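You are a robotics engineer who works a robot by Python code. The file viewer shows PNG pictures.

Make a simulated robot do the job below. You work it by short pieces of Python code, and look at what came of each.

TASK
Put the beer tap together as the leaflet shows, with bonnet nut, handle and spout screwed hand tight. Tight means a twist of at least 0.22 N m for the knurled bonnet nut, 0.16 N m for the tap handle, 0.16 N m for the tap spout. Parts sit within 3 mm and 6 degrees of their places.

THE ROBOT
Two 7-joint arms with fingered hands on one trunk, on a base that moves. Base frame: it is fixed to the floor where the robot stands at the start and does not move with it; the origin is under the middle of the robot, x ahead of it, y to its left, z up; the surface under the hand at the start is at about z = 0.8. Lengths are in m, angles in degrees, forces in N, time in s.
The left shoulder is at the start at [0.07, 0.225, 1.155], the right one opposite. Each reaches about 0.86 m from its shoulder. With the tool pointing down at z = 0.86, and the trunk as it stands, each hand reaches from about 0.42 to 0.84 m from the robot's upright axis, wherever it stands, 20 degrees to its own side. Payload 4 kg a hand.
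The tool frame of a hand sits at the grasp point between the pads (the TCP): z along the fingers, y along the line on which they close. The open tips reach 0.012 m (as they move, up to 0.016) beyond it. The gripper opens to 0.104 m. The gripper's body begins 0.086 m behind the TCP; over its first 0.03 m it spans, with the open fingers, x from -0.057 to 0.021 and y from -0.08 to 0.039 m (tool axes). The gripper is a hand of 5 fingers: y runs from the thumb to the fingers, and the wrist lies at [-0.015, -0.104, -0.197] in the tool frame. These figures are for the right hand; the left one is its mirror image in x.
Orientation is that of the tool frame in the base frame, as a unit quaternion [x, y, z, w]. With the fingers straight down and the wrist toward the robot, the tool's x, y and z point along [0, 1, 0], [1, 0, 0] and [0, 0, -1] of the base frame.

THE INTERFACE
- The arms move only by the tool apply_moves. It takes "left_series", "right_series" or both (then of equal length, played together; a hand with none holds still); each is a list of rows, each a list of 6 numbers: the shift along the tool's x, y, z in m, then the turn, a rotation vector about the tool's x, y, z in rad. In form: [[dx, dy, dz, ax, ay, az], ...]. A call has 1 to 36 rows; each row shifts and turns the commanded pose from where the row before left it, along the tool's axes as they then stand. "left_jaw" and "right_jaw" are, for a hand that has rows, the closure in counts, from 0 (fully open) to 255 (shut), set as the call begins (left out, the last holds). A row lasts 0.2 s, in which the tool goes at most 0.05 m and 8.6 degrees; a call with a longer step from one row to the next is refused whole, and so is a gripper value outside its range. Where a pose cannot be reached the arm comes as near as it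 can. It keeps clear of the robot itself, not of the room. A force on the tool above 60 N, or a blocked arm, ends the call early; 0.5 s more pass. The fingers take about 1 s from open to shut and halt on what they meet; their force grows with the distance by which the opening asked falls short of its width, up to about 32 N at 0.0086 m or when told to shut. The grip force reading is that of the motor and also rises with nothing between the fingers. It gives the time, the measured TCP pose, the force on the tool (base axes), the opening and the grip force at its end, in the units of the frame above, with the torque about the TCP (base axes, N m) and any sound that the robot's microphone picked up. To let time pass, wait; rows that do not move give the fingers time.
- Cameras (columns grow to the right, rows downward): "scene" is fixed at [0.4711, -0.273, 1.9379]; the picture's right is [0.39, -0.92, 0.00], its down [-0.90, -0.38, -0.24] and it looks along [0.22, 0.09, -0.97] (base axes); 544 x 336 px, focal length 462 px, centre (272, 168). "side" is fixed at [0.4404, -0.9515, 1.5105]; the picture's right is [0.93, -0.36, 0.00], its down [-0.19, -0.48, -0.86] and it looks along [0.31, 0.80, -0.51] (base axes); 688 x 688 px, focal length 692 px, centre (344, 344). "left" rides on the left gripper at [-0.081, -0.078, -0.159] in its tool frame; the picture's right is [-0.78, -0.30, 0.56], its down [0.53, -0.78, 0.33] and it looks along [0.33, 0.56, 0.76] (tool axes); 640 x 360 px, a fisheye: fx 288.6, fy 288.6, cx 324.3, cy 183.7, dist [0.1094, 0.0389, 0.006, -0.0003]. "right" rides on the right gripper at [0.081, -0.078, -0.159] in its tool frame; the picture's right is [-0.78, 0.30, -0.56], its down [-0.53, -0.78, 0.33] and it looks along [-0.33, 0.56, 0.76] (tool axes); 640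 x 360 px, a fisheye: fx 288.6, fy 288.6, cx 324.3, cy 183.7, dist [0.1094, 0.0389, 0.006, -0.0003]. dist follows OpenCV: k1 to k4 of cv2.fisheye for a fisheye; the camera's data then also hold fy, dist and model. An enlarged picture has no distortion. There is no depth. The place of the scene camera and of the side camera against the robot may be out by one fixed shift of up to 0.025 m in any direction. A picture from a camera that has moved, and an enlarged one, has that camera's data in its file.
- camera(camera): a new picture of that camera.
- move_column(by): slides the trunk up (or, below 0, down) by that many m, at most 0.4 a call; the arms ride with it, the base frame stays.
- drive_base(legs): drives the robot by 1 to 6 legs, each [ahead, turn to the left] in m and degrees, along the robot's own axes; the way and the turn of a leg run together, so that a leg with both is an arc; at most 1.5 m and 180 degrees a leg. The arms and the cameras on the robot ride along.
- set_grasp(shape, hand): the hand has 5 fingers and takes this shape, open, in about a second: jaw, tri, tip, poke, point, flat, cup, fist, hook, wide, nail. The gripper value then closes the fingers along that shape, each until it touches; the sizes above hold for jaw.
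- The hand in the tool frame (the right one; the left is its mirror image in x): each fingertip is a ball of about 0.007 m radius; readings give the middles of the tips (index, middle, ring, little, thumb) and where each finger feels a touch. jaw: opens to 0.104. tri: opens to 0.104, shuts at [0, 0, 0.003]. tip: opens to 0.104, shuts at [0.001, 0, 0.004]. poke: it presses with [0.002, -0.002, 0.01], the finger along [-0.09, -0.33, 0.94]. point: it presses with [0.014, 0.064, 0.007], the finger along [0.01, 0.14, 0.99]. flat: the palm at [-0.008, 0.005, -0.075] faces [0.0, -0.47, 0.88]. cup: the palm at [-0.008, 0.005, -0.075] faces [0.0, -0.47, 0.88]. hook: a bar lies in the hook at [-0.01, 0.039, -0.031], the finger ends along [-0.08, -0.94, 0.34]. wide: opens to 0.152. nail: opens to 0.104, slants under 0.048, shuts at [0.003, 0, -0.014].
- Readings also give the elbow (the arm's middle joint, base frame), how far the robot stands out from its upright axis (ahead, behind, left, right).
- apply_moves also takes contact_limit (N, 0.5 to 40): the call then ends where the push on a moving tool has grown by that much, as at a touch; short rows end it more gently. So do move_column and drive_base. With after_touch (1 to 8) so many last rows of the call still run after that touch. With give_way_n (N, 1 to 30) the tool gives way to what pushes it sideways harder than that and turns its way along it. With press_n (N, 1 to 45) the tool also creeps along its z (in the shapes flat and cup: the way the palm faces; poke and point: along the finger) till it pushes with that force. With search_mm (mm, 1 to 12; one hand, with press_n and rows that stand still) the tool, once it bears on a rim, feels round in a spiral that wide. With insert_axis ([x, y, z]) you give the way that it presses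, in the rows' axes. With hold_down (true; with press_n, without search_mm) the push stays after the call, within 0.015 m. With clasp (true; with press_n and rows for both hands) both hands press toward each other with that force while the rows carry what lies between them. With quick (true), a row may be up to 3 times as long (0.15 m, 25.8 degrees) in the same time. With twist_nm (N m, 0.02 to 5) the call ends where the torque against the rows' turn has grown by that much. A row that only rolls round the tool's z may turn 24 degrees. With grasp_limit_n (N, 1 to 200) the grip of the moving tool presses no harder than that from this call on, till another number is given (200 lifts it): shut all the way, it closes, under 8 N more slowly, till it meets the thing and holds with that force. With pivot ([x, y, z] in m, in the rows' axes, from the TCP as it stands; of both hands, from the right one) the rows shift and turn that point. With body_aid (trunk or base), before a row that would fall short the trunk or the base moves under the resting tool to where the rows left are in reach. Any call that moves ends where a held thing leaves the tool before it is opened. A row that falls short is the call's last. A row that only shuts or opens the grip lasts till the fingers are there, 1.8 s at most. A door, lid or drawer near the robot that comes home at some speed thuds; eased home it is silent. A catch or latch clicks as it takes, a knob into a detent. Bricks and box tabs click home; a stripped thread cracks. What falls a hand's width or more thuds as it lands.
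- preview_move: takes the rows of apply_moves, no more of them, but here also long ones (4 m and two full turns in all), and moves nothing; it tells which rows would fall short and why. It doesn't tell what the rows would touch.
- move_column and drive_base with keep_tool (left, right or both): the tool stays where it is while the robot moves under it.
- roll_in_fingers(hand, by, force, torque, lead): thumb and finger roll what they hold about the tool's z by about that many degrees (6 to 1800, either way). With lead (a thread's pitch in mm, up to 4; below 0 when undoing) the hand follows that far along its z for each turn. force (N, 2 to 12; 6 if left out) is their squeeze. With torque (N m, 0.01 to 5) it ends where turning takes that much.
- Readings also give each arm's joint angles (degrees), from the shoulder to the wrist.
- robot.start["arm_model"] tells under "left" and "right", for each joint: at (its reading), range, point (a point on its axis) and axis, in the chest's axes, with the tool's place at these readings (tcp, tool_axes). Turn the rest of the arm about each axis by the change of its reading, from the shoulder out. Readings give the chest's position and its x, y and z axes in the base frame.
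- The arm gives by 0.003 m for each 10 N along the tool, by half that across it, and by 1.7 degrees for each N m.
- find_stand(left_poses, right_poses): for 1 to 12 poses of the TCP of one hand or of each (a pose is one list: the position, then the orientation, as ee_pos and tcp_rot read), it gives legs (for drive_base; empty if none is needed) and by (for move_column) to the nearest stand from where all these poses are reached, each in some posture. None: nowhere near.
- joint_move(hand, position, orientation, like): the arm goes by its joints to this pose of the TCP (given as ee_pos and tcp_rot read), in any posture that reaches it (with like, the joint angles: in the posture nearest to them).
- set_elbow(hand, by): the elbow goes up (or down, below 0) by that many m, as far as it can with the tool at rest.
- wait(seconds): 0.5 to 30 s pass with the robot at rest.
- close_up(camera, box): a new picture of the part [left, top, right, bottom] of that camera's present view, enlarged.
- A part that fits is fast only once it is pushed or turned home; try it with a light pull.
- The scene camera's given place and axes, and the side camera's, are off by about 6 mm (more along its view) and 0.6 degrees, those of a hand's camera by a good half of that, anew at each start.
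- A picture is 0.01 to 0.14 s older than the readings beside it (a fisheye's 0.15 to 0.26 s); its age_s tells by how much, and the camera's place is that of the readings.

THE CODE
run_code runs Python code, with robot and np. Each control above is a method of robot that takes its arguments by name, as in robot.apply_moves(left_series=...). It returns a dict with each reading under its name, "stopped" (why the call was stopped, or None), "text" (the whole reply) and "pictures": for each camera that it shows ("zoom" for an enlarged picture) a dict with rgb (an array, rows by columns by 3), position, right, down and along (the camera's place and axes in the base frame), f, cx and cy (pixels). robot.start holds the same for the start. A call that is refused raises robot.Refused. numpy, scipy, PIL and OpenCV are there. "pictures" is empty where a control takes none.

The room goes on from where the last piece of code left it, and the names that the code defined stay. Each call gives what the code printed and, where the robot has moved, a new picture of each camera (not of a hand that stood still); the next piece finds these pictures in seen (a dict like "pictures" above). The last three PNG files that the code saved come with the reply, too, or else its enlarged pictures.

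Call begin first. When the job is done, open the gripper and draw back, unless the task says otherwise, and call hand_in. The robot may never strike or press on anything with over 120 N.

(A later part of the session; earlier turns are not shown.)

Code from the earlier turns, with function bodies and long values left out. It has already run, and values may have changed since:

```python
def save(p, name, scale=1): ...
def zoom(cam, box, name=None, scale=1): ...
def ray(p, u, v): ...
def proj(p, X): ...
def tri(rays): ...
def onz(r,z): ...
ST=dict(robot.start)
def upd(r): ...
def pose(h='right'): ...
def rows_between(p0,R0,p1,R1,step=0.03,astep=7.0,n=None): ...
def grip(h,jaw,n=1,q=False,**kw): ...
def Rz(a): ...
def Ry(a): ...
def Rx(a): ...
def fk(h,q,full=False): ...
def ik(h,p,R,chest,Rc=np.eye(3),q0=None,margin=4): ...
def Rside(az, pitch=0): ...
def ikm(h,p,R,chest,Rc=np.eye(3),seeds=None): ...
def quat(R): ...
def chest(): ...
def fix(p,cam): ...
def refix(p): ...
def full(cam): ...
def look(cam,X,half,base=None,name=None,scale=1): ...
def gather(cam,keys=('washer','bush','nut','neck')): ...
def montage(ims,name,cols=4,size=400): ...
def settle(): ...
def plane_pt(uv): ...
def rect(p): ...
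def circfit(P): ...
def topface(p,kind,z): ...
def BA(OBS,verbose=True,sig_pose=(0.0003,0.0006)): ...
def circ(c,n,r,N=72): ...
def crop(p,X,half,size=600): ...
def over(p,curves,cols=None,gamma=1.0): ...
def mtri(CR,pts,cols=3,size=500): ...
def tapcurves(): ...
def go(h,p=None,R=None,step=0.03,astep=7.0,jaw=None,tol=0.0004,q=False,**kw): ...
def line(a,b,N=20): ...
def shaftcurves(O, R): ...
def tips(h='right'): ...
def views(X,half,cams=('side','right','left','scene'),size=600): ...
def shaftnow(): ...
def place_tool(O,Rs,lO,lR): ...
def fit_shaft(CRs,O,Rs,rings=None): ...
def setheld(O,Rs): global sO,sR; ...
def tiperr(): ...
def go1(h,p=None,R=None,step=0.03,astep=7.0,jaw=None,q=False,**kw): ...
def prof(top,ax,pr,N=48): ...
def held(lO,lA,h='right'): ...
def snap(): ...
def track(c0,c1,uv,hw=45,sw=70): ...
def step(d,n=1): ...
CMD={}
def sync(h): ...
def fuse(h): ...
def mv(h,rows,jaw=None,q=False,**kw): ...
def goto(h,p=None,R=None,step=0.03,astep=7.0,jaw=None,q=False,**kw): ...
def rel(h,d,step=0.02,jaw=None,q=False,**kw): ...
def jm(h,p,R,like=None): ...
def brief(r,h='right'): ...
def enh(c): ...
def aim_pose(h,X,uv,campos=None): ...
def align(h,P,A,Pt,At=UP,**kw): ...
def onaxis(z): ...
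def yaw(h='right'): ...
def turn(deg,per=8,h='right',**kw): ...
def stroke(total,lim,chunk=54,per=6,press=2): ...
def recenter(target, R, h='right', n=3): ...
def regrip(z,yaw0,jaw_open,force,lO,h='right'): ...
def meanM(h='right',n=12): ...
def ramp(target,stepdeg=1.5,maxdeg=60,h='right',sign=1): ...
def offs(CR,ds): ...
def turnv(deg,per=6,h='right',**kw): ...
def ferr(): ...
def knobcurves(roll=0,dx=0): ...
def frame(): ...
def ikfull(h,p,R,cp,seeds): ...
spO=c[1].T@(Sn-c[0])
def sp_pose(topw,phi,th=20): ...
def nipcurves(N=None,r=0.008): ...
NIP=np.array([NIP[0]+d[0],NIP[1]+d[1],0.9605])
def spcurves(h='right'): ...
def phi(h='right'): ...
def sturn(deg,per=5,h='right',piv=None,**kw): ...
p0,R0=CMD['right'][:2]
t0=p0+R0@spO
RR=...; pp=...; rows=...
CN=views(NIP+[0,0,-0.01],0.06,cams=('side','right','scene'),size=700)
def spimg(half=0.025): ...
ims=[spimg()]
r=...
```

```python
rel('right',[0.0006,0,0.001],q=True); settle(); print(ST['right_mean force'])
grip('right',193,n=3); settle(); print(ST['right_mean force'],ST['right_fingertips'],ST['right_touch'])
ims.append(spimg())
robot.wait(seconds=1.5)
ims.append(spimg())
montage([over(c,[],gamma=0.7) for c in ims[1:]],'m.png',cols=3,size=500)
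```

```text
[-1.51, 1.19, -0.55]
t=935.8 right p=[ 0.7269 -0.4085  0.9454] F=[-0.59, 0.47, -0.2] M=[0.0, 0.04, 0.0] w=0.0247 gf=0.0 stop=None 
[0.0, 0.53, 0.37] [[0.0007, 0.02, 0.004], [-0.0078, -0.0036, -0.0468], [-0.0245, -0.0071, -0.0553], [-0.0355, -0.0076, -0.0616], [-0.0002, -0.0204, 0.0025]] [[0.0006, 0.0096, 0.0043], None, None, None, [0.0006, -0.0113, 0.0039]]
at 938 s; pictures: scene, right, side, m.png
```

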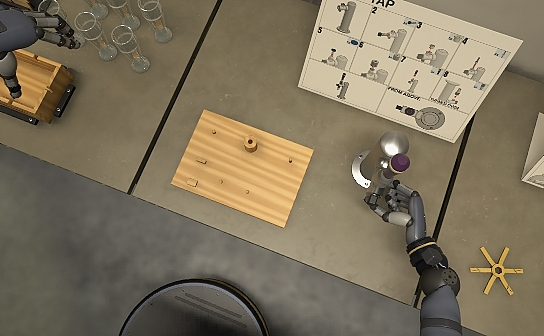

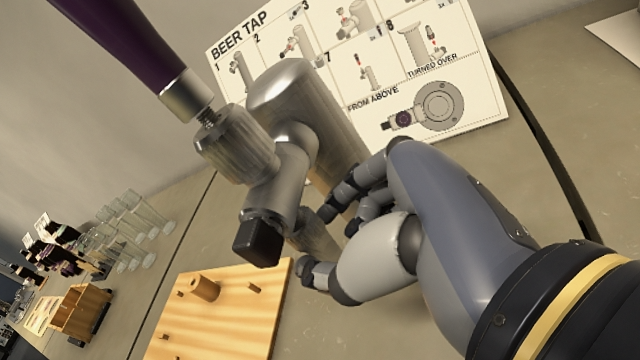

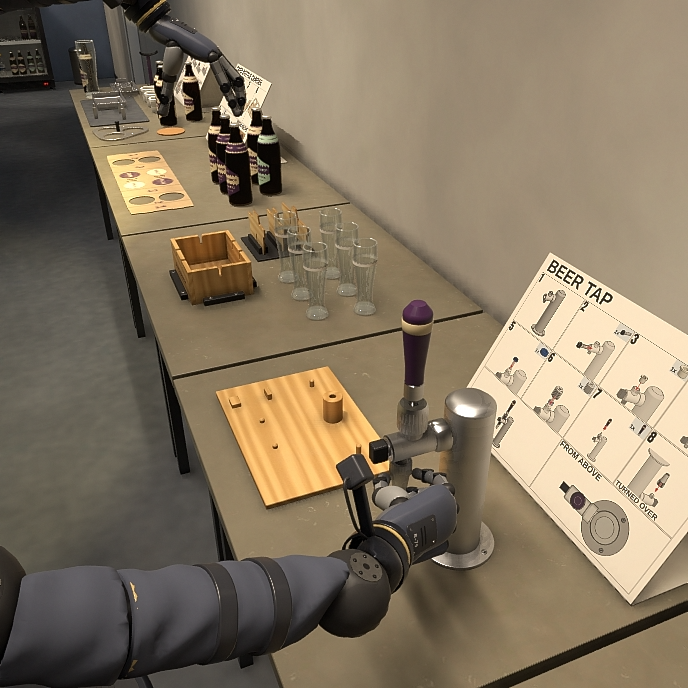

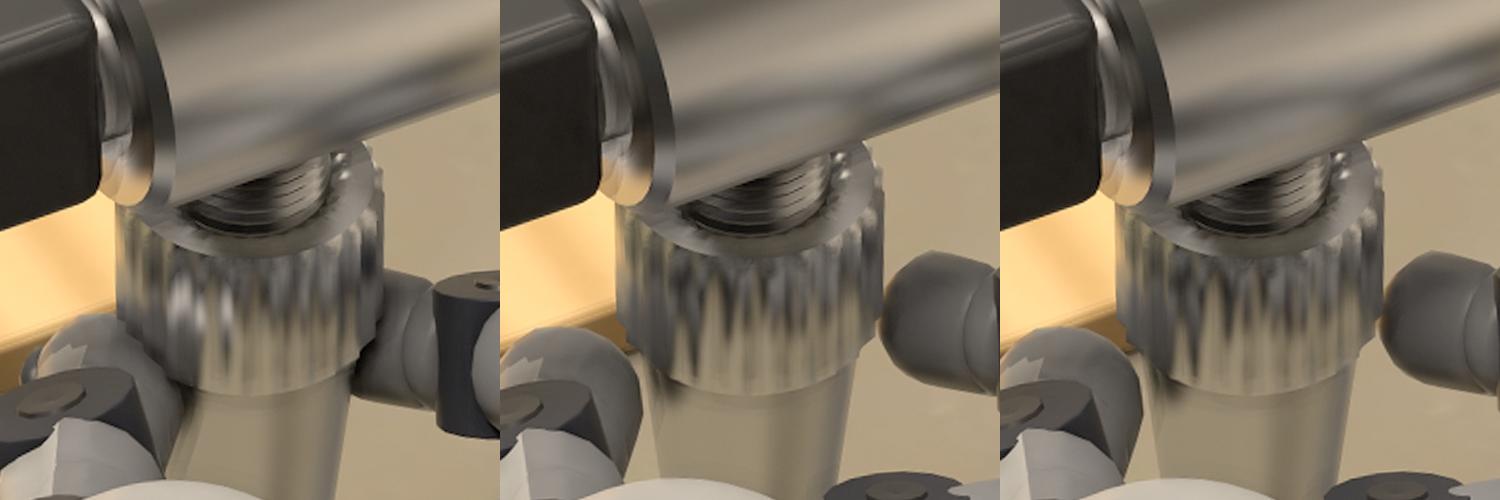

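```python
spO=np.array([0.0229,0.0002,-0.0043]); SAX=np.array([0.7280,-0.4044]); STURN=[76.0]; STH=20
def stop_z(): return 0.9680+min(STURN[0]-76,1364)/360*0.0015
def sregrip(phi0,force=12,jaw_open=170,dz=-0.001,th=None,close=True):
    h='right'; th=STH if th is None else th
    grip(h,jaw_open,n=1,q=True); settle(); sync(h)
    p0,R0=CMD[h][0].copy(),CMD[h][1].copy(); cur=phi(); t0=p0+R0@spO; t1=np.array([SAX[0],SAX[1],stop_z()+dz])
    th0=np.degrees(np.arcsin(-R0[2,2])); n=max(2,int(np.ceil(max(abs(phi0-cur),abs(th-th0))/6))); rows=[]
    for i in range(1,n+1):
        s=i/n; pi,Ri=sp_pose(t0+(t1-t0)*min(1,s*3),cur+(phi0-cur)*s,th0+(th-th0)*s)
        rows+=rows_between(p0,R0,pi,Ri,n=1); p0,R0=pi,Ri
    r=mv(h,rows,q=True,contact_limit=4)
    if r['stopped'] or 'out of reach' in r['text']: print(r['text']); return False
    settle(); goto(h,pi,Ri,q=True)
    if not close: return True
    r=grip(h,255,n=3,grasp_limit_n=force,q=True); settle()
    print('  regrip: top',pose(h)[0]+pose(h)[1]@spO,'F',ST['right_mean force'],'w',ST['right_grip_width'],'touch',ST['right_touch'][0],ST['right_touch'][4],'q',ST['right_joint angles']); return True
def sstroke(total=80,chunk=40,per=5,lim=0.12,press=2):
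    d0=0
    while d0<total-1:
        d=min(chunk,total-d0); f0=phi(); r=sturn(d,per=per,press_n=press,twist_nm=lim); STURN[0]+=phi()-f0; d0+=d
        if r['stopped'] or 'out of reach' in r['text']: return False
    return True
for k in range(2):
    if not sregrip(2): break
    if k==0: ims=[views(NIP+[0,0,-0.01],0.04,cams=('side',),size=500)[0]]
    if not sstroke(80): break
print(STURN)
ims.append(views(NIP+[0,0,-0.01],0.04,cams=('side',),size=500)[0]); ims.append(spimg())
montage([over(c,[],gamma=0.7) for c in ims],'m.png',cols=3,size=500)
```

```text
regrip: top [ 0.7291 -0.4043  0.9664] F [0.97, 1.55, 0.0] w 0.0172 touch [0.0011, 0.0098, 0.0039] [-0.0007, -0.0109, 0.0017] q [2.3, 8.1, -14.1, 97.1, -57.3, -57.2, 147.8]
phi 42.0 top [ 0.7288 -0.4046  0.9669] F [0.0, 1.6, -0.8] M [-0.01, 0.02, 0.0] gf 11.6 w 0.0166 q [0.1, 39.6, -19.0, 97.9, -19.9, -20.2, 138.3] None []
phi 82.0 top [ 0.7274 -0.4037  0.9679] F [0.1, 1.6, -2.4] M [-0.03, 0.03, -0.03] gf 11.8 w 0.015 q [31.4, 55.1, -54.0, 68.3, -14.1, 33.1, 146.1] None []
  regrip: top [ 0.7289 -0.4048  0.9663] F [2.62, 1.86, 0.29] w 0.0157 touch [0.0014, 0.0103, 0.0019] [-0.0005, -0.0097, 0.0013] q [2.3, 8.0, -13.7, 97.1, -56.9, -56.6, 147.1]
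phi 42.1 top [ 0.7294 -0.4024  0.9678] F [2.7, 4.5, -1.6] M [0.02, -0.02, -0.01] gf 12.2 w 0.0158 q [0.4, 39.2, -19.0, 97.6, -19.5, -20.1, 137.6] None []
phi 82.3 top [ 0.7295 -0.4014  0.9682] F [-0.3, 6.3, -2.0] M [-0.04, 0.05, -0.03] gf 12.1 w 0.0163 q [31.6, 54.7, -54.2, 67.9, -14.2, 33.3, 146.1] None []
[np.float64(235.93512008756807)]
at 965 s; pictures: scene, right, side, m.png
```

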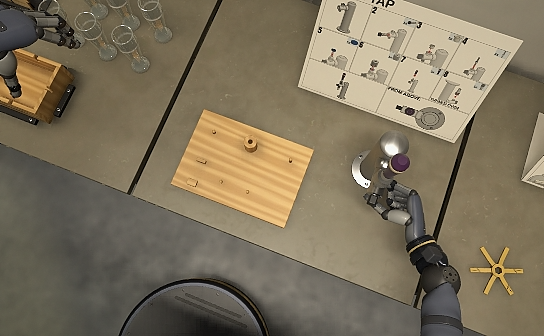

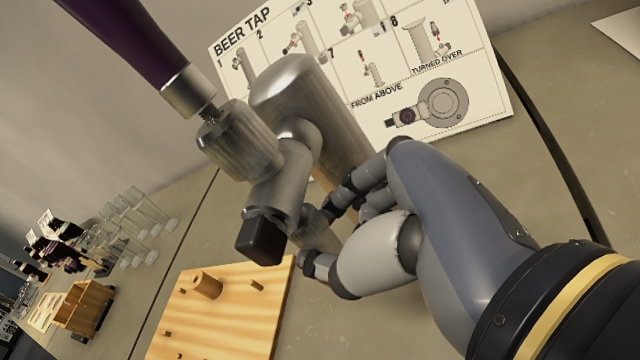

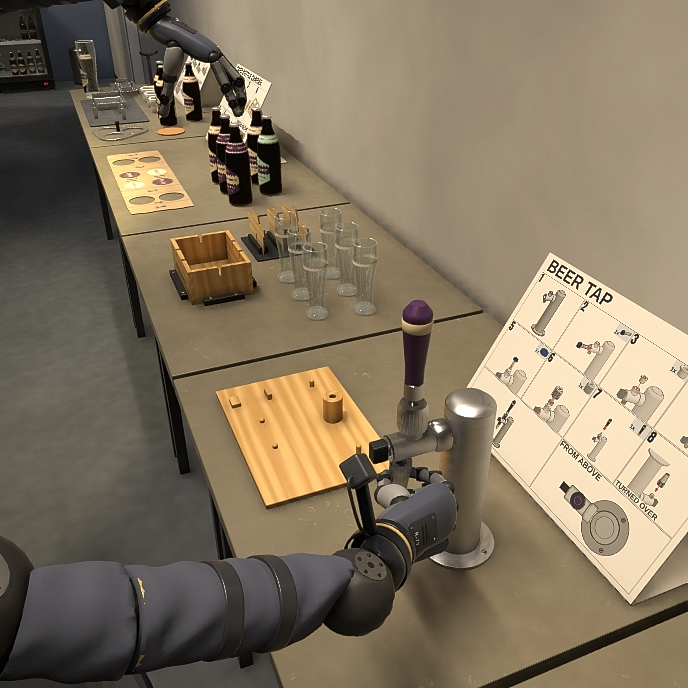

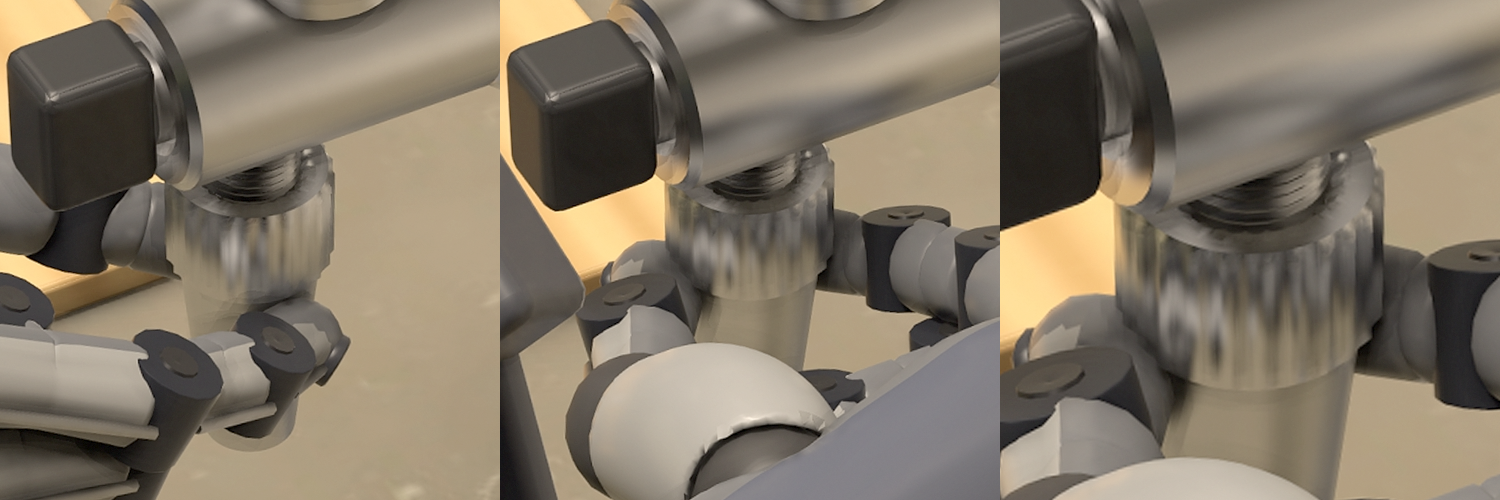

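```python
spO=np.array([0.0229,0.0002,-0.0043])+np.array([0.342,0,0.94])*0.0009
def sstroke2(total=80,per=5,lim=0.12):
    h='right'; p0,R0=CMD[h][0].copy(),CMD[h][1].copy(); t0=p0+R0@spO; n=int(np.ceil(total/per)); rows=[]; f0=phi(); Rs=R0.copy()
    for i in range(1,n+1):
        Ri=Rz(total*i/n)@Rs; pi=t0+[0,0,0.0015*total*i/n/360]-Ri@spO; rows+=rows_between(p0,R0,pi,Ri,n=1); p0,R0=pi,Ri
    r=mv(h,rows,q=True,twist_nm=lim); STURN[0]+=phi()-f0
    ex=[l for l in r['text'].split('\n') if any(w in l for w in ('reach','sound','heard','crack','click'))]
    p,R=pose(h); print(f"tot {STURN[0]:.0f} phi {phi(h):.1f} top {p+R@spO} F {ST[h+'_contact_force']} M {ST[h+'_moment']} w {ST[h+'_grip_width']}",r['stopped'],ex)
    return not (r['stopped'] or ex)
ims=[spimg()]
for k in range(4):
    if not sregrip(2,force=10,dz=-0.0012): break
    if not sstroke2(80): break
    if np.linalg.norm(ST['right_contact_force'])>6: break
ims.append(spimg())
montage([over(c,[],gamma=0.7) for c in ims],'m.png',cols=2,size=500)
```

```text
regrip: top [ 0.7299 -0.4058  0.9657] F [0.5, 0.05, -0.07] w 0.0169 touch [0.0008, 0.0093, 0.0025] [0.0003, -0.0108, 0.0029] q [2.3, 8.5, -14.4, 97.1, -57.2, -57.5, 148.0]
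tot 316 phi 82.4 top [ 0.7279 -0.404   0.9683] F [1.2, 0.5, 0.1] M [-0.01, 0.0, -0.04] w 0.0167 None []
  regrip: top [ 0.7279 -0.4066  0.9694] F [0.0, -2.64, 0.12] w 0.0151 touch [0.0013, 0.0097, 0.0044] [0.0004, -0.0111, 0.0023] q [2.2, 8.3, -14.4, 97.5, -57.4, -57.9, 147.9]
tot 397 phi 82.0 top [ 0.7283 -0.404   0.9674] F [3.3, -0.8, 0.0] M [-0.04, 0.07, -0.03] w 0.0167 None []
  regrip: top [ 0.7274 -0.4042  0.9673] F [-0.5, -2.07, -0.27] w 0.0145 touch [0.0001, 0.0102, 0.0054] [0.0014, -0.0099, 0.0019] q [2.4, 8.7, -14.9, 97.5, -57.1, -58.3, 147.8]
tot 477 phi 82.1 top [ 0.7278 -0.4042  0.9676] F [0.2, -1.7, 1.1] M [0.02, -0.01, 0.0] w 0.0147 None []
  regrip: top [ 0.7279 -0.4061  0.969 ] F [-1.05, -1.52, 0.19] w 0.0166 touch [0.0015, 0.0103, 0.0051] [0.0009, -0.0118, 0.0047] q [2.5, 9.9, -15.7, 97.8, -55.8, -58.9, 148.4]
tot 557 phi 82.1 top [ 0.729 -0.406  0.968] F [3.7, -2.2, 0.4] M [0.05, 0.01, -0.05] w 0.0173 None []
at 1021 s; pictures: scene, right, side, m.png
```

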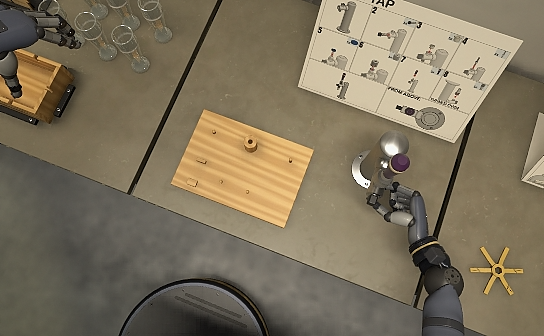

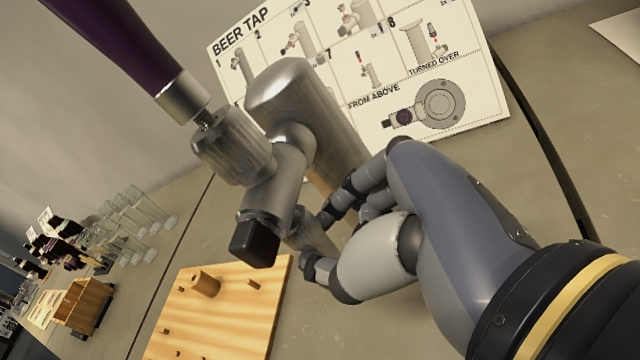

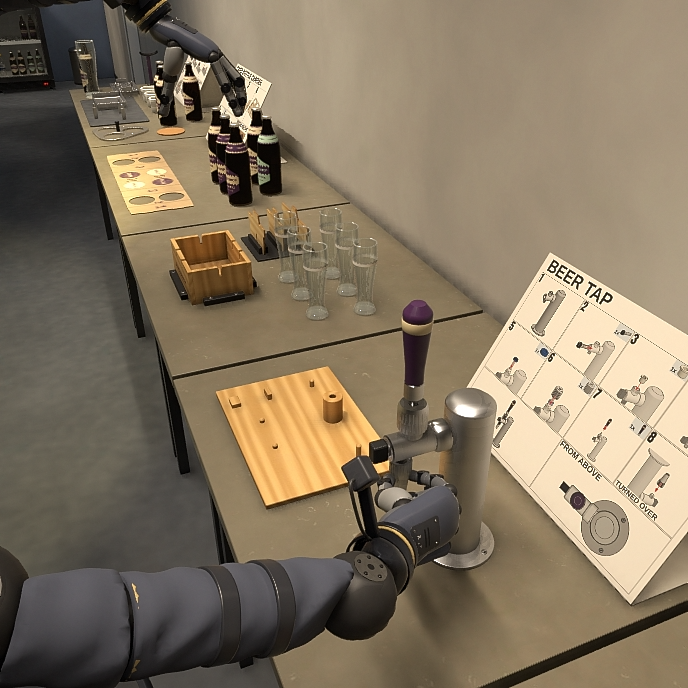

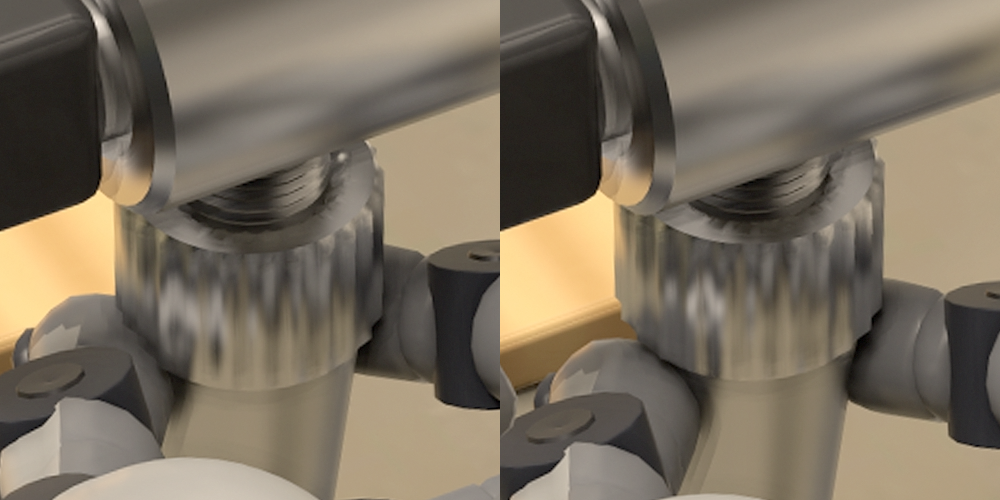

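```python
ims=[spimg()]
for k in range(7):
    if not sregrip(2,force=10,dz=-0.0012): break
    if not sstroke2(80): break
    if np.linalg.norm(ST['right_contact_force'])>6.5: break
ims.append(spimg())
CN=views(NIP+[0,0,-0.005],0.06,cams=('side',),size=500)
montage([over(c,[],gamma=0.7) for c in ims+CN],'m.png',cols=3,size=500)
```

```text
regrip: top [ 0.728  -0.4049  0.969 ] F [0.61, 0.24, -0.1] w 0.0157 touch [0.0003, 0.011, 0.003] [0.0005, -0.0097, 0.0042] q [2.2, 8.7, -14.6, 97.7, -56.8, -57.8, 147.7]
tot 637 phi 82.0 top [ 0.7273 -0.406   0.9688] F [1.6, 1.2, -0.9] M [-0.02, -0.02, 0.0] w 0.0163 None []
  regrip: top [ 0.7291 -0.4046  0.9682] F [0.27, -0.81, -0.14] w 0.0154 touch [0.001, 0.0097, 0.0041] [-0.0004, -0.011, 0.0022] q [2.7, 9.4, -15.5, 97.3, -56.7, -58.8, 148.4]
tot 717 phi 82.4 top [ 0.7291 -0.4043  0.9686] F [-2.2, 1.8, 0.1] M [0.01, 0.03, -0.03] w 0.0145 None []
  regrip: top [ 0.7291 -0.4042  0.9696] F [0.64, -0.67, 0.01] w 0.0164 touch [0.0011, 0.0103, 0.0047] [0.0012, -0.0105, 0.0022] q [2.5, 9.4, -15.4, 97.6, -56.5, -58.6, 148.3]
tot 797 phi 81.9 top [ 0.728  -0.4047  0.9686] F [-1.0, -0.9, 0.8] M [0.01, -0.02, -0.01] w 0.0154 None []
  regrip: top [ 0.7292 -0.4049  0.9689] F [1.03, -2.92, -0.1] w 0.0136 touch [0.0015, 0.0102, 0.0032] [0.0014, -0.0109, 0.002] q [3.1, 10.6, -16.7, 97.5, -55.7, -59.8, 148.8]
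tot 878 phi 82.3 top [ 0.7283 -0.403   0.9697] F [2.4, 0.2, -0.8] M [-0.02, 0.01, -0.02] w 0.0138 None []
  regrip: top [ 0.7279 -0.4038  0.9708] F [0.22, -0.84, 0.47] w 0.0155 touch [0.0008, 0.0108, 0.0041] [0.0013, -0.0096, 0.0023] q [2.5, 8.7, -14.9, 98.0, -56.4, -58.7, 147.6]
tot 958 phi 82.1 top [ 0.7277 -0.4043  0.9714] F [-2.0, -1.4, -0.5] M [0.0, -0.03, -0.03] w 0.0148 None []
  regrip: top [ 0.7287 -0.405   0.9687] F [-0.26, -1.97, 0.11] w 0.0137 touch [0.0014, 0.0108, 0.0049] [-0.0007, -0.0104, 0.0019] q [2.4, 9.2, -15.2, 97.8, -56.6, -58.2, 148.1]
tot 1038 phi 82.3 top [ 0.7284 -0.4051  0.9701] F [0.9, 1.0, 0.7] M [-0.02, 0.03, -0.02] w 0.0127 None []
  regrip: top [ 0.7277 -0.4039  0.9713] F [-0.25, -0.83, 0.11] w 0.0178 touch [0.0017, 0.0121, 0.0049] [0.0004, -0.0097, 0.0039] q [2.9, 10.5, -16.8, 98.0, -56.0, -60.2, 148.9]
tot 1118 phi 81.9 top [ 0.7288 -0.404   0.9709] F [-0.6, 0.2, -0.4] M [-0.04, -0.04, -0.12] w 0.0169 None []
at 1115 s; pictures: scene, side, m.png
```

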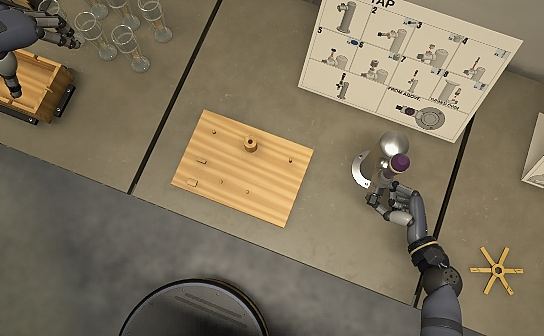

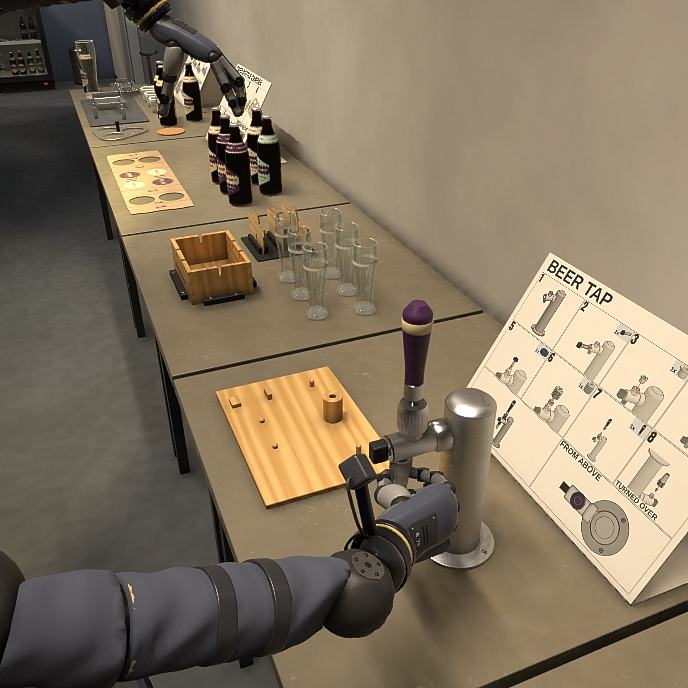

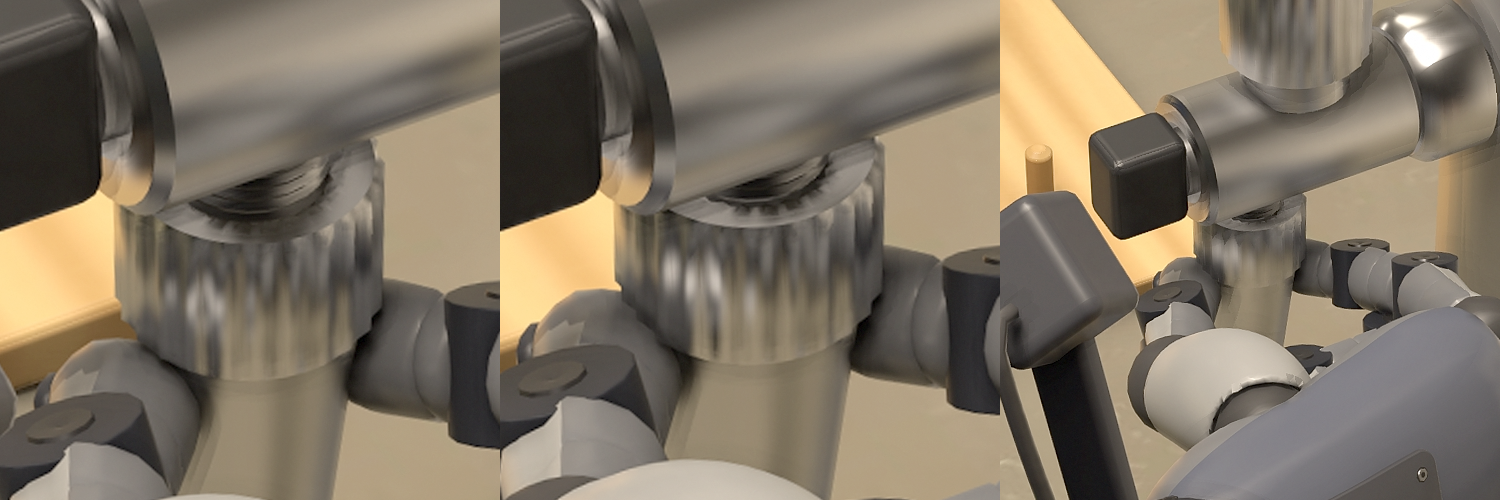

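```python
meanM('right',8)
sregrip(5,force=24,dz=-0.0012)
meanM('right',8)
ims=[spimg()]
def sramp(target,stepdeg=2.0,maxdeg=40,log=None):
    h='right'; tot=0; log=[]
    while tot<maxdeg:
        p0,R0=CMD[h][0].copy(),CMD[h][1].copy(); t0=p0+R0@spO; Ri=Rz(stepdeg)@R0; pi=t0-Ri@spO
        r=mv(h,rows_between(p0,R0,pi,Ri,n=1),q=True); tot+=stepdeg; STURN[0]+=stepdeg
        m=-ST[h+'_moment'][2]; log.append((tot,m))
        if any(w in r['text'] for w in ('sound','crack','heard')): print(r['text']); break
        if len(log)>1 and (log[-1][1]+log[-2][1])/2>=target or m>target+0.06: break
        if np.linalg.norm(ST[h+'_contact_force'])>9: print('side load'); break
    print(log, ST[h+'_contact_force'],ST[h+'_grip_force'],phi()); return log
```

```text
M [-0.001  0.011 -0.119] +- [0.006 0.005 0.007] F [-0.62  0.56  0.03] Mz series [-0.1  -0.12 -0.12 -0.08 -0.11 -0.15 -0.13 -0.14] ['right_touch: [[0.0005, 0.0105, 0.0038], -, -, -, [0.0008, -0.0112, 0.0021]]']
  regrip: top [ 0.7258 -0.4038  0.9708] F [-3.51, 0.96, -0.21] w 0.0148 touch [0.0009, 0.0113, 0.004] [0.001, -0.0093, 0.0039] q [1.2, 10.7, -14.7, 99.4, -54.0, -55.9, 146.4]
M [0.008 0.002 0.005] +- [0.008 0.009 0.005] F [-3.49  0.91  0.19] Mz series [ 0.01  0.    0.01 -0.02  0.02  0.01 -0.01  0.02] ['right_touch: [[0.0005, 0.0108, 0.0039], -, -, -, [0.0016, -0.0091, 0.0041]]']
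at 1131 s; pictures: scene, right, side, 1534_zoom.png
```

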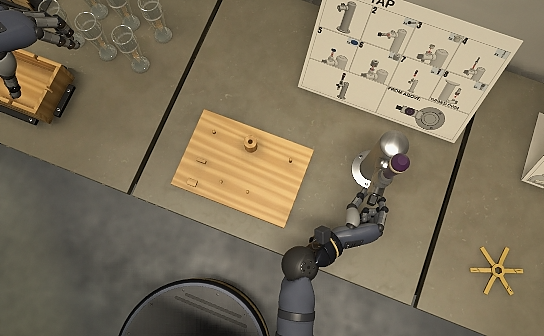

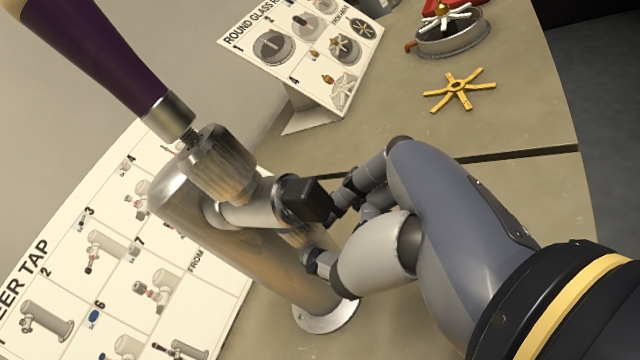

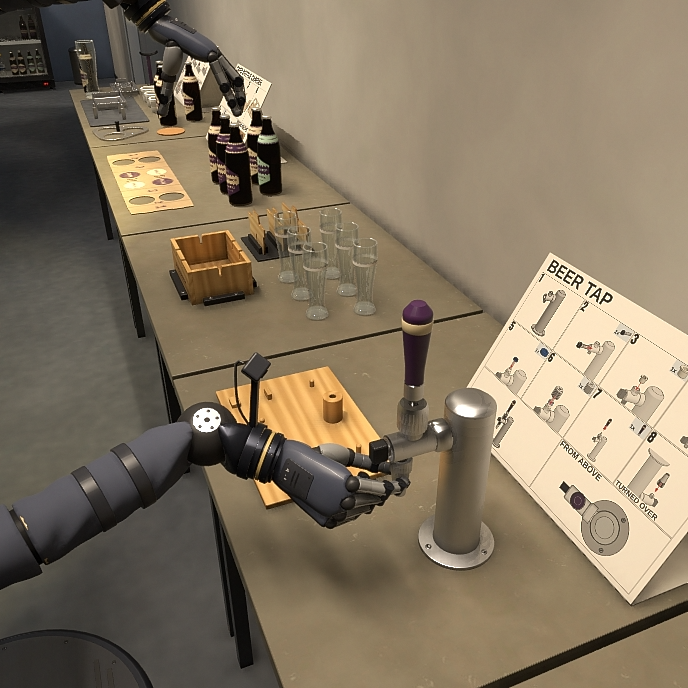

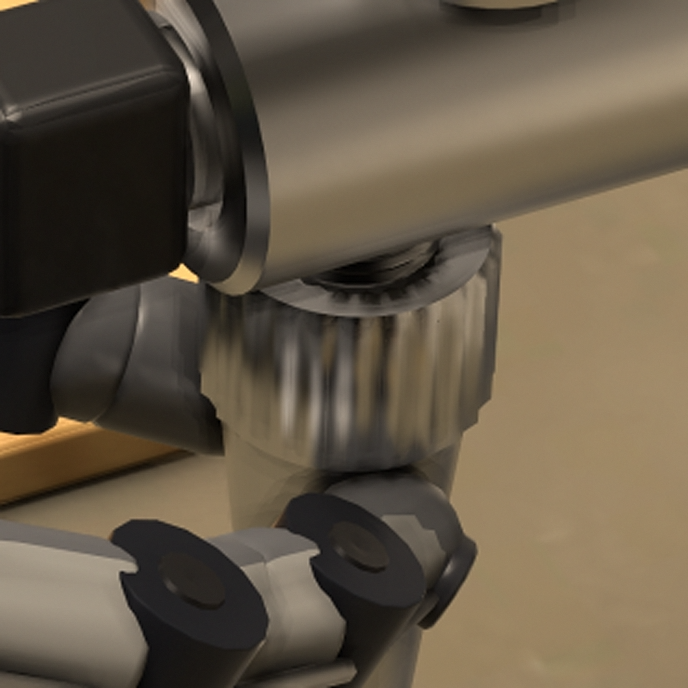

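```python
grip('right',180,n=1,q=True); settle()
rel('right',[0.0015,-0.0003,0],q=True); settle()
grip('right',255,n=3,grasp_limit_n=26,q=True); settle()
print(pose('right')[0]+pose('right')[1]@spO,ST['right_mean force'],ST['right_grip_force'],ST['right_touch'])
ims=[spimg()]
lg=sramp(0.20,stepdeg=2,maxdeg=36)
meanM('right',8)
ims.append(spimg())
montage([over(c,[],gamma=0.7) for c in ims],'m.png',cols=2,size=600)
```

```text
[ 0.728  -0.405   0.9717] [-3.27, 0.46, -0.24] 25.9 [[0.0006, 0.0106, 0.0044], None, None, None, [0.0014, -0.0095, 0.0037]]
[(2, 0.02), (4, 0.1), (6, 0.08), (8, 0.11), (10, 0.16), (12, 0.16), (14, 0.14), (16, 0.17), (18, 0.18), (20, 0.14), (22, 0.17), (24, 0.22), (26, 0.18)] [-8.4, -2.6, 0.6] 25.9 30.601623860738314
M [-0.036 -0.016 -0.209] +- [0.007 0.009 0.003] F [-8.98 -2.31 -0.12] Mz series [-0.2  -0.21 -0.21 -0.22 -0.22 -0.2  -0.2  -0.21] ['right_touch: [[0.0021, 0.0097, 0.0053], -, -, -, [0.0022, -0.0096, 0.0026]]']
at 1149 s; pictures: scene, right, side, m.png
```

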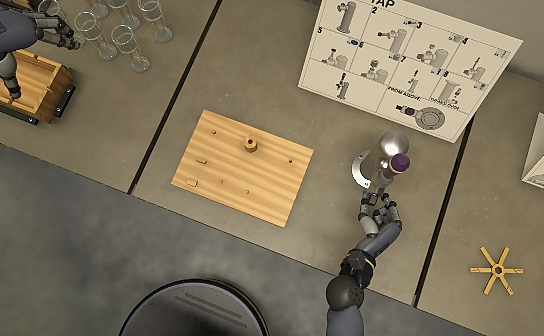

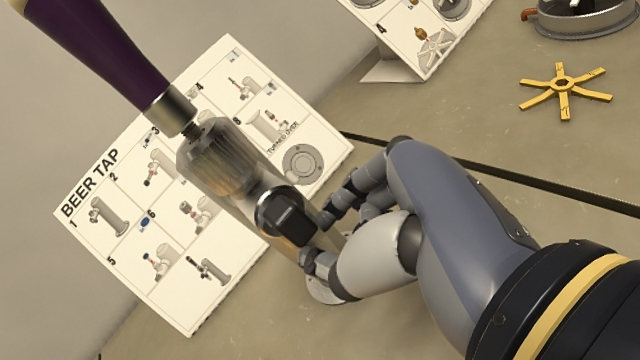

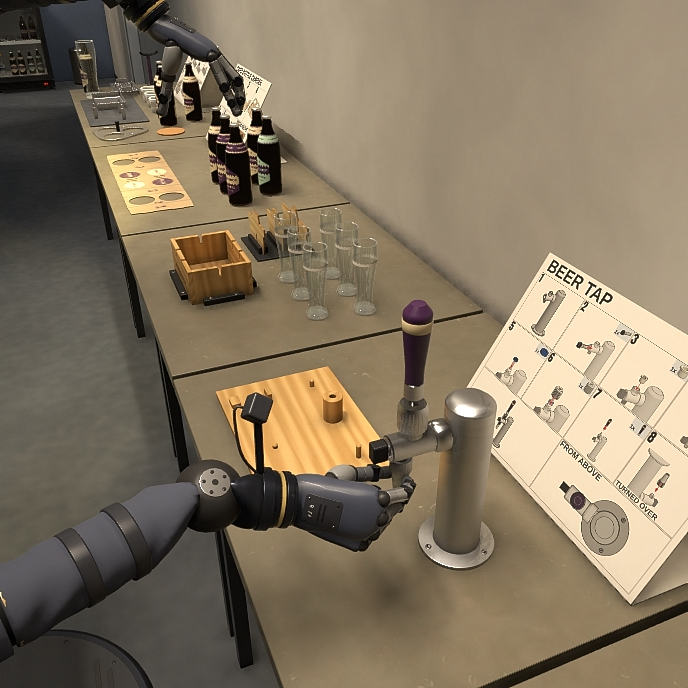

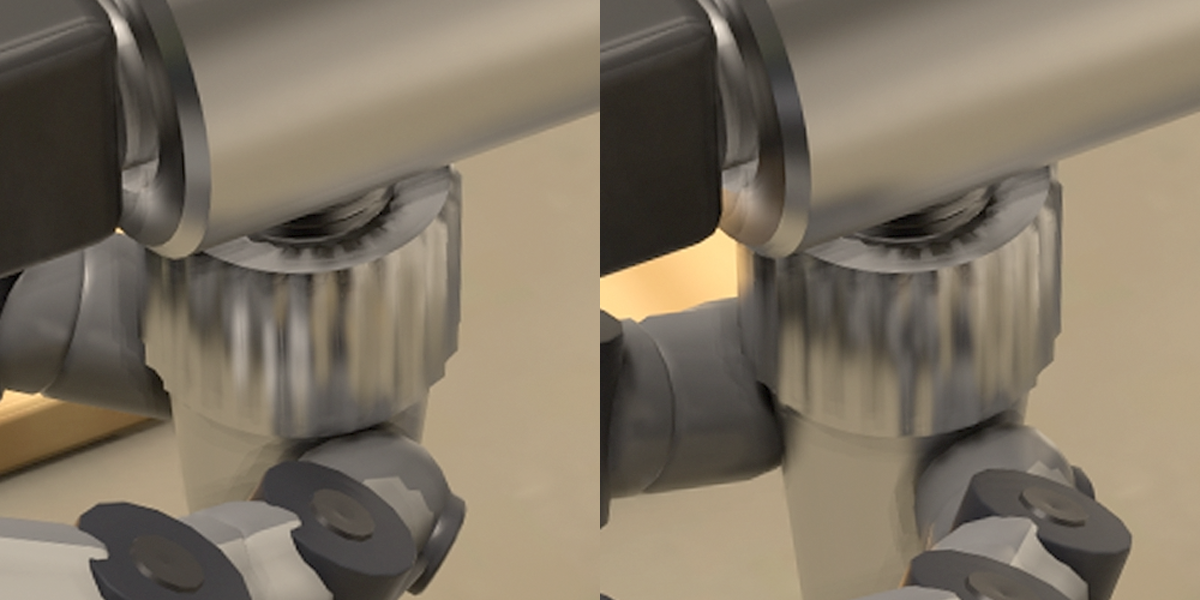

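```python
spO_old=spO.copy()
spO=np.array([0.0229,0.0002,-0.0043])-np.array([0.342,0,0.94])*0.0005
sregrip(5,force=28,dz=-0.0018)
ims=[spimg()]
```

```text
regrip: top [ 0.7283 -0.4047  0.969 ] F [0.91, 0.24, -0.03] w 0.0156 touch [0.0016, 0.0112, 0.0043] [0.0005, -0.0093, 0.0011] q [1.6, 10.4, -14.3, 98.6, -54.1, -55.0, 146.5]
at 1157 s; pictures: scene, right, side, 1576_zoom.png
```

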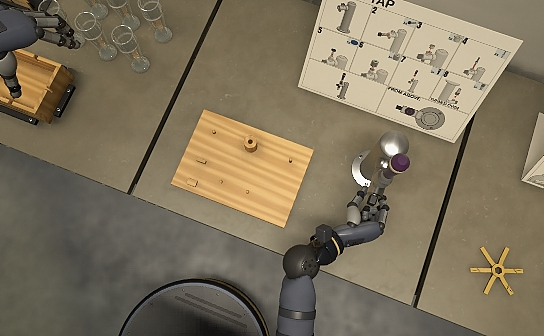

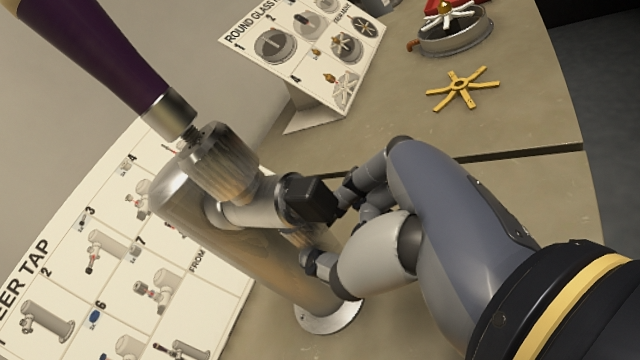

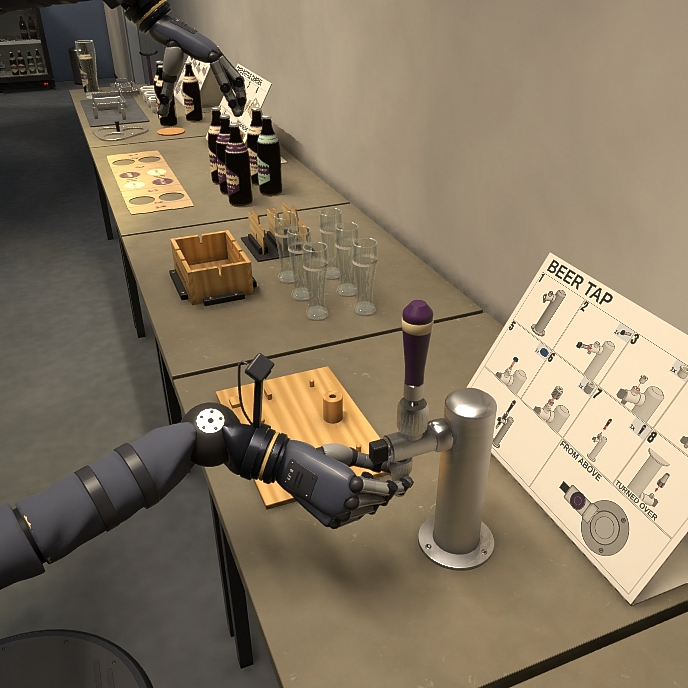

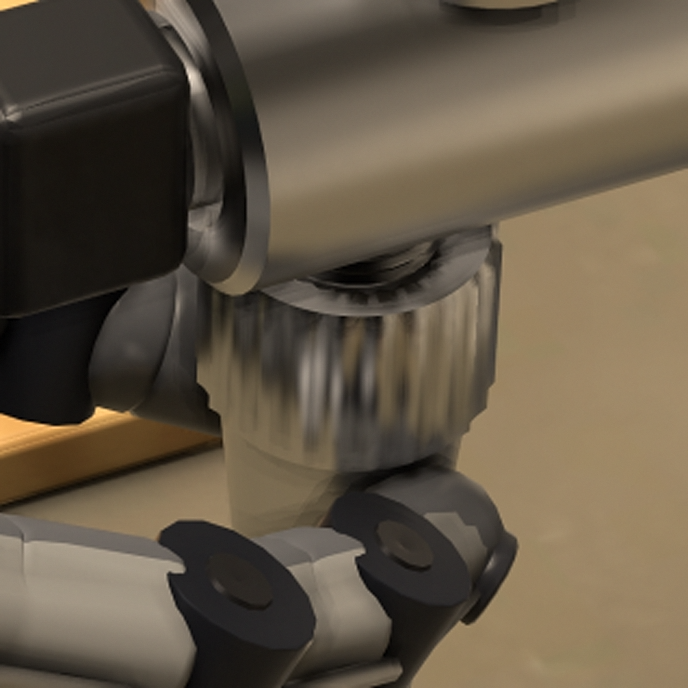

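```python
lg=sramp(0.235,stepdeg=2,maxdeg=30)
meanM('right',8)
ims.append(spimg())
montage([over(c,[],gamma=0.7) for c in ims],'m.png',cols=2,size=600)
```

```text
[(2, 0.16), (4, 0.19), (6, 0.12), (8, 0.05), (10, 0.05), (12, 0.09), (14, 0.09), (16, 0.14), (18, 0.15), (20, 0.16), (22, 0.17), (24, 0.17), (26, 0.14), (28, 0.13), (30, 0.08)] [4.2, 2.9, -0.9] 28.2 34.73573435594767
M [ 0.015  0.006 -0.11 ] +- [0.006 0.006 0.006] F [ 3.87  1.67 -0.02] Mz series [-0.12 -0.09 -0.14 -0.09 -0.11 -0.13 -0.1  -0.1 ] ['right_touch: [[0.0016, 0.0101, 0.0032], -, -, -, [0.0007, -0.008, 0.0026]]']
at 1169 s; pictures: scene, right, side, m.png
```

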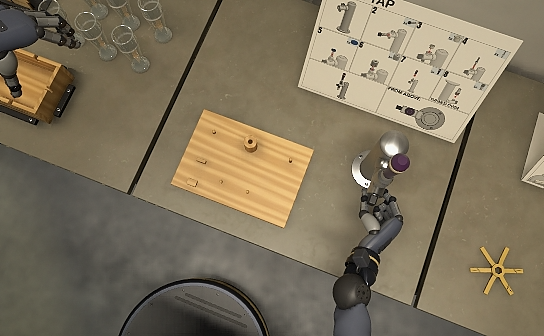

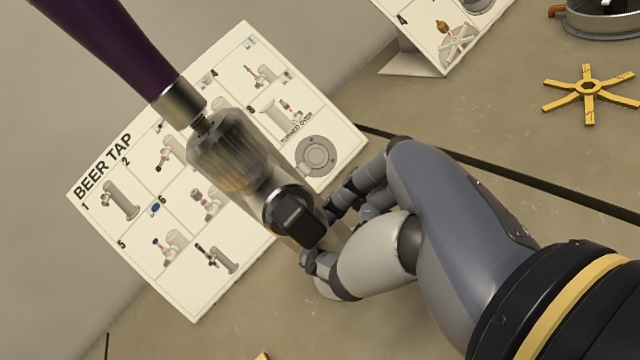

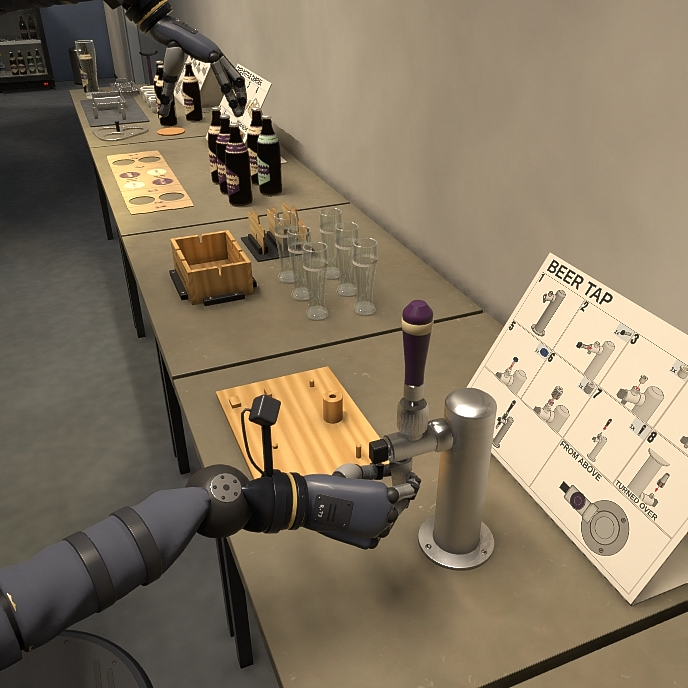

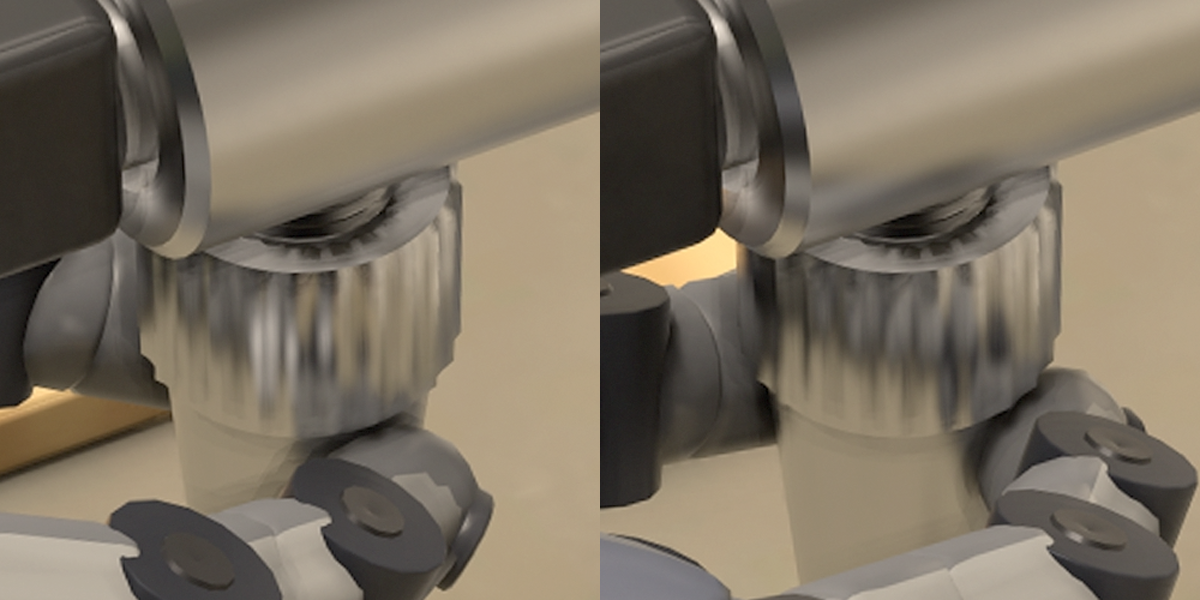

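```python
grip('right',150,n=2,q=True); settle(); sync('right')
spO=np.array([0.0007,0.0002,0.0038])   # now: the pinch centre itself
def arc_to(t1,phi1,th1,step=5):
    h='right'; p0,R0=CMD[h][0].copy(),CMD[h][1].copy(); cur=np.degrees(np.arctan2(R0[1,2],R0[0,2])); t0=p0+R0@spO; th0=np.degrees(np.arcsin(-R0[2,2]))
    n=max(2,int(np.ceil(max(abs(phi1-cur),abs(th1-th0))/step)),int(np.ceil(np.linalg.norm(np.array(t1)-t0)/0.003))); rows=[]
    for i in range(1,n+1):
        s=i/n; pi,Ri=sp_pose(t0+(np.array(t1)-t0)*s,cur+(phi1-cur)*s,th0+(th1-th0)*s); rows+=rows_between(p0,R0,pi,Ri,n=1); p0,R0=pi,Ri
    return rows,pi,Ri
t0=pose('right')[0]+pose('right')[1]@spO; print(t0, robot.start['arm_model']['right'] if False else '')
rows,pi,Ri=arc_to([SAX[0],SAX[1],t0[2]],0,13)
print(robot.preview_move(right_series=rows)['text'])
r=mv('right',rows,contact_limit=3); print(ST['right_joint angles'])
rows,pi,Ri=arc_to([SAX[0],SAX[1],0.9620],0,13)
print(robot.preview_move(right_series=rows)['text'])
r=mv('right',rows,contact_limit=3); settle(); print(ST['right_joint angles'],pose('right')[0]+pose('right')[1]@spO,ST['right_mean force'])
CN=views(NIP+[0,0,0.0],0.05,cams=('side','right'),size=700)
montage([over(c,[],gamma=0.7) for c in CN],'m.png',cols=2,size=700)
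```

```text
[ 0.7289 -0.4024  0.9447] 
every row is in reach
right fingertips at the last pose, as now bent (base frame): [[0.728, -0.434, 0.946], [0.676, -0.402, 0.948], [0.664, -0.399, 0.935], [0.655, -0.397, 0.925], [0.727, -0.376, 0.946]]
t=1174.0 right p=[ 0.7226 -0.4058  0.9457] F=[0.3, -0.1, 0.1] M=[0.01, 0.02, 0.03] w=0.0442 gf=0.1 stop=None 
[0.7, 2.3, -9.5, 93.8, -70.4, -50.2, 157.7]
every row is in reach
right fingertips at the last pose, as now bent (base frame): [[0.729, -0.433, 0.963], [0.677, -0.401, 0.965], [0.665, -0.398, 0.952], [0.656, -0.396, 0.942], [0.728, -0.375, 0.963]]
t=1175.5 right p=[ 0.7233 -0.4046  0.9648] F=[0.0, -0.1, -0.4] M=[0.01, 0.02, 0.02] w=0.0442 gf=0.1 stop=None 
[0.9, 1.9, -9.0, 96.8, -68.0, -51.0, 153.6] [ 0.7272 -0.4048  0.9644] [0.01, 0.03, 0.01]
at 1176 s; pictures: scene, right, side, m.png
```

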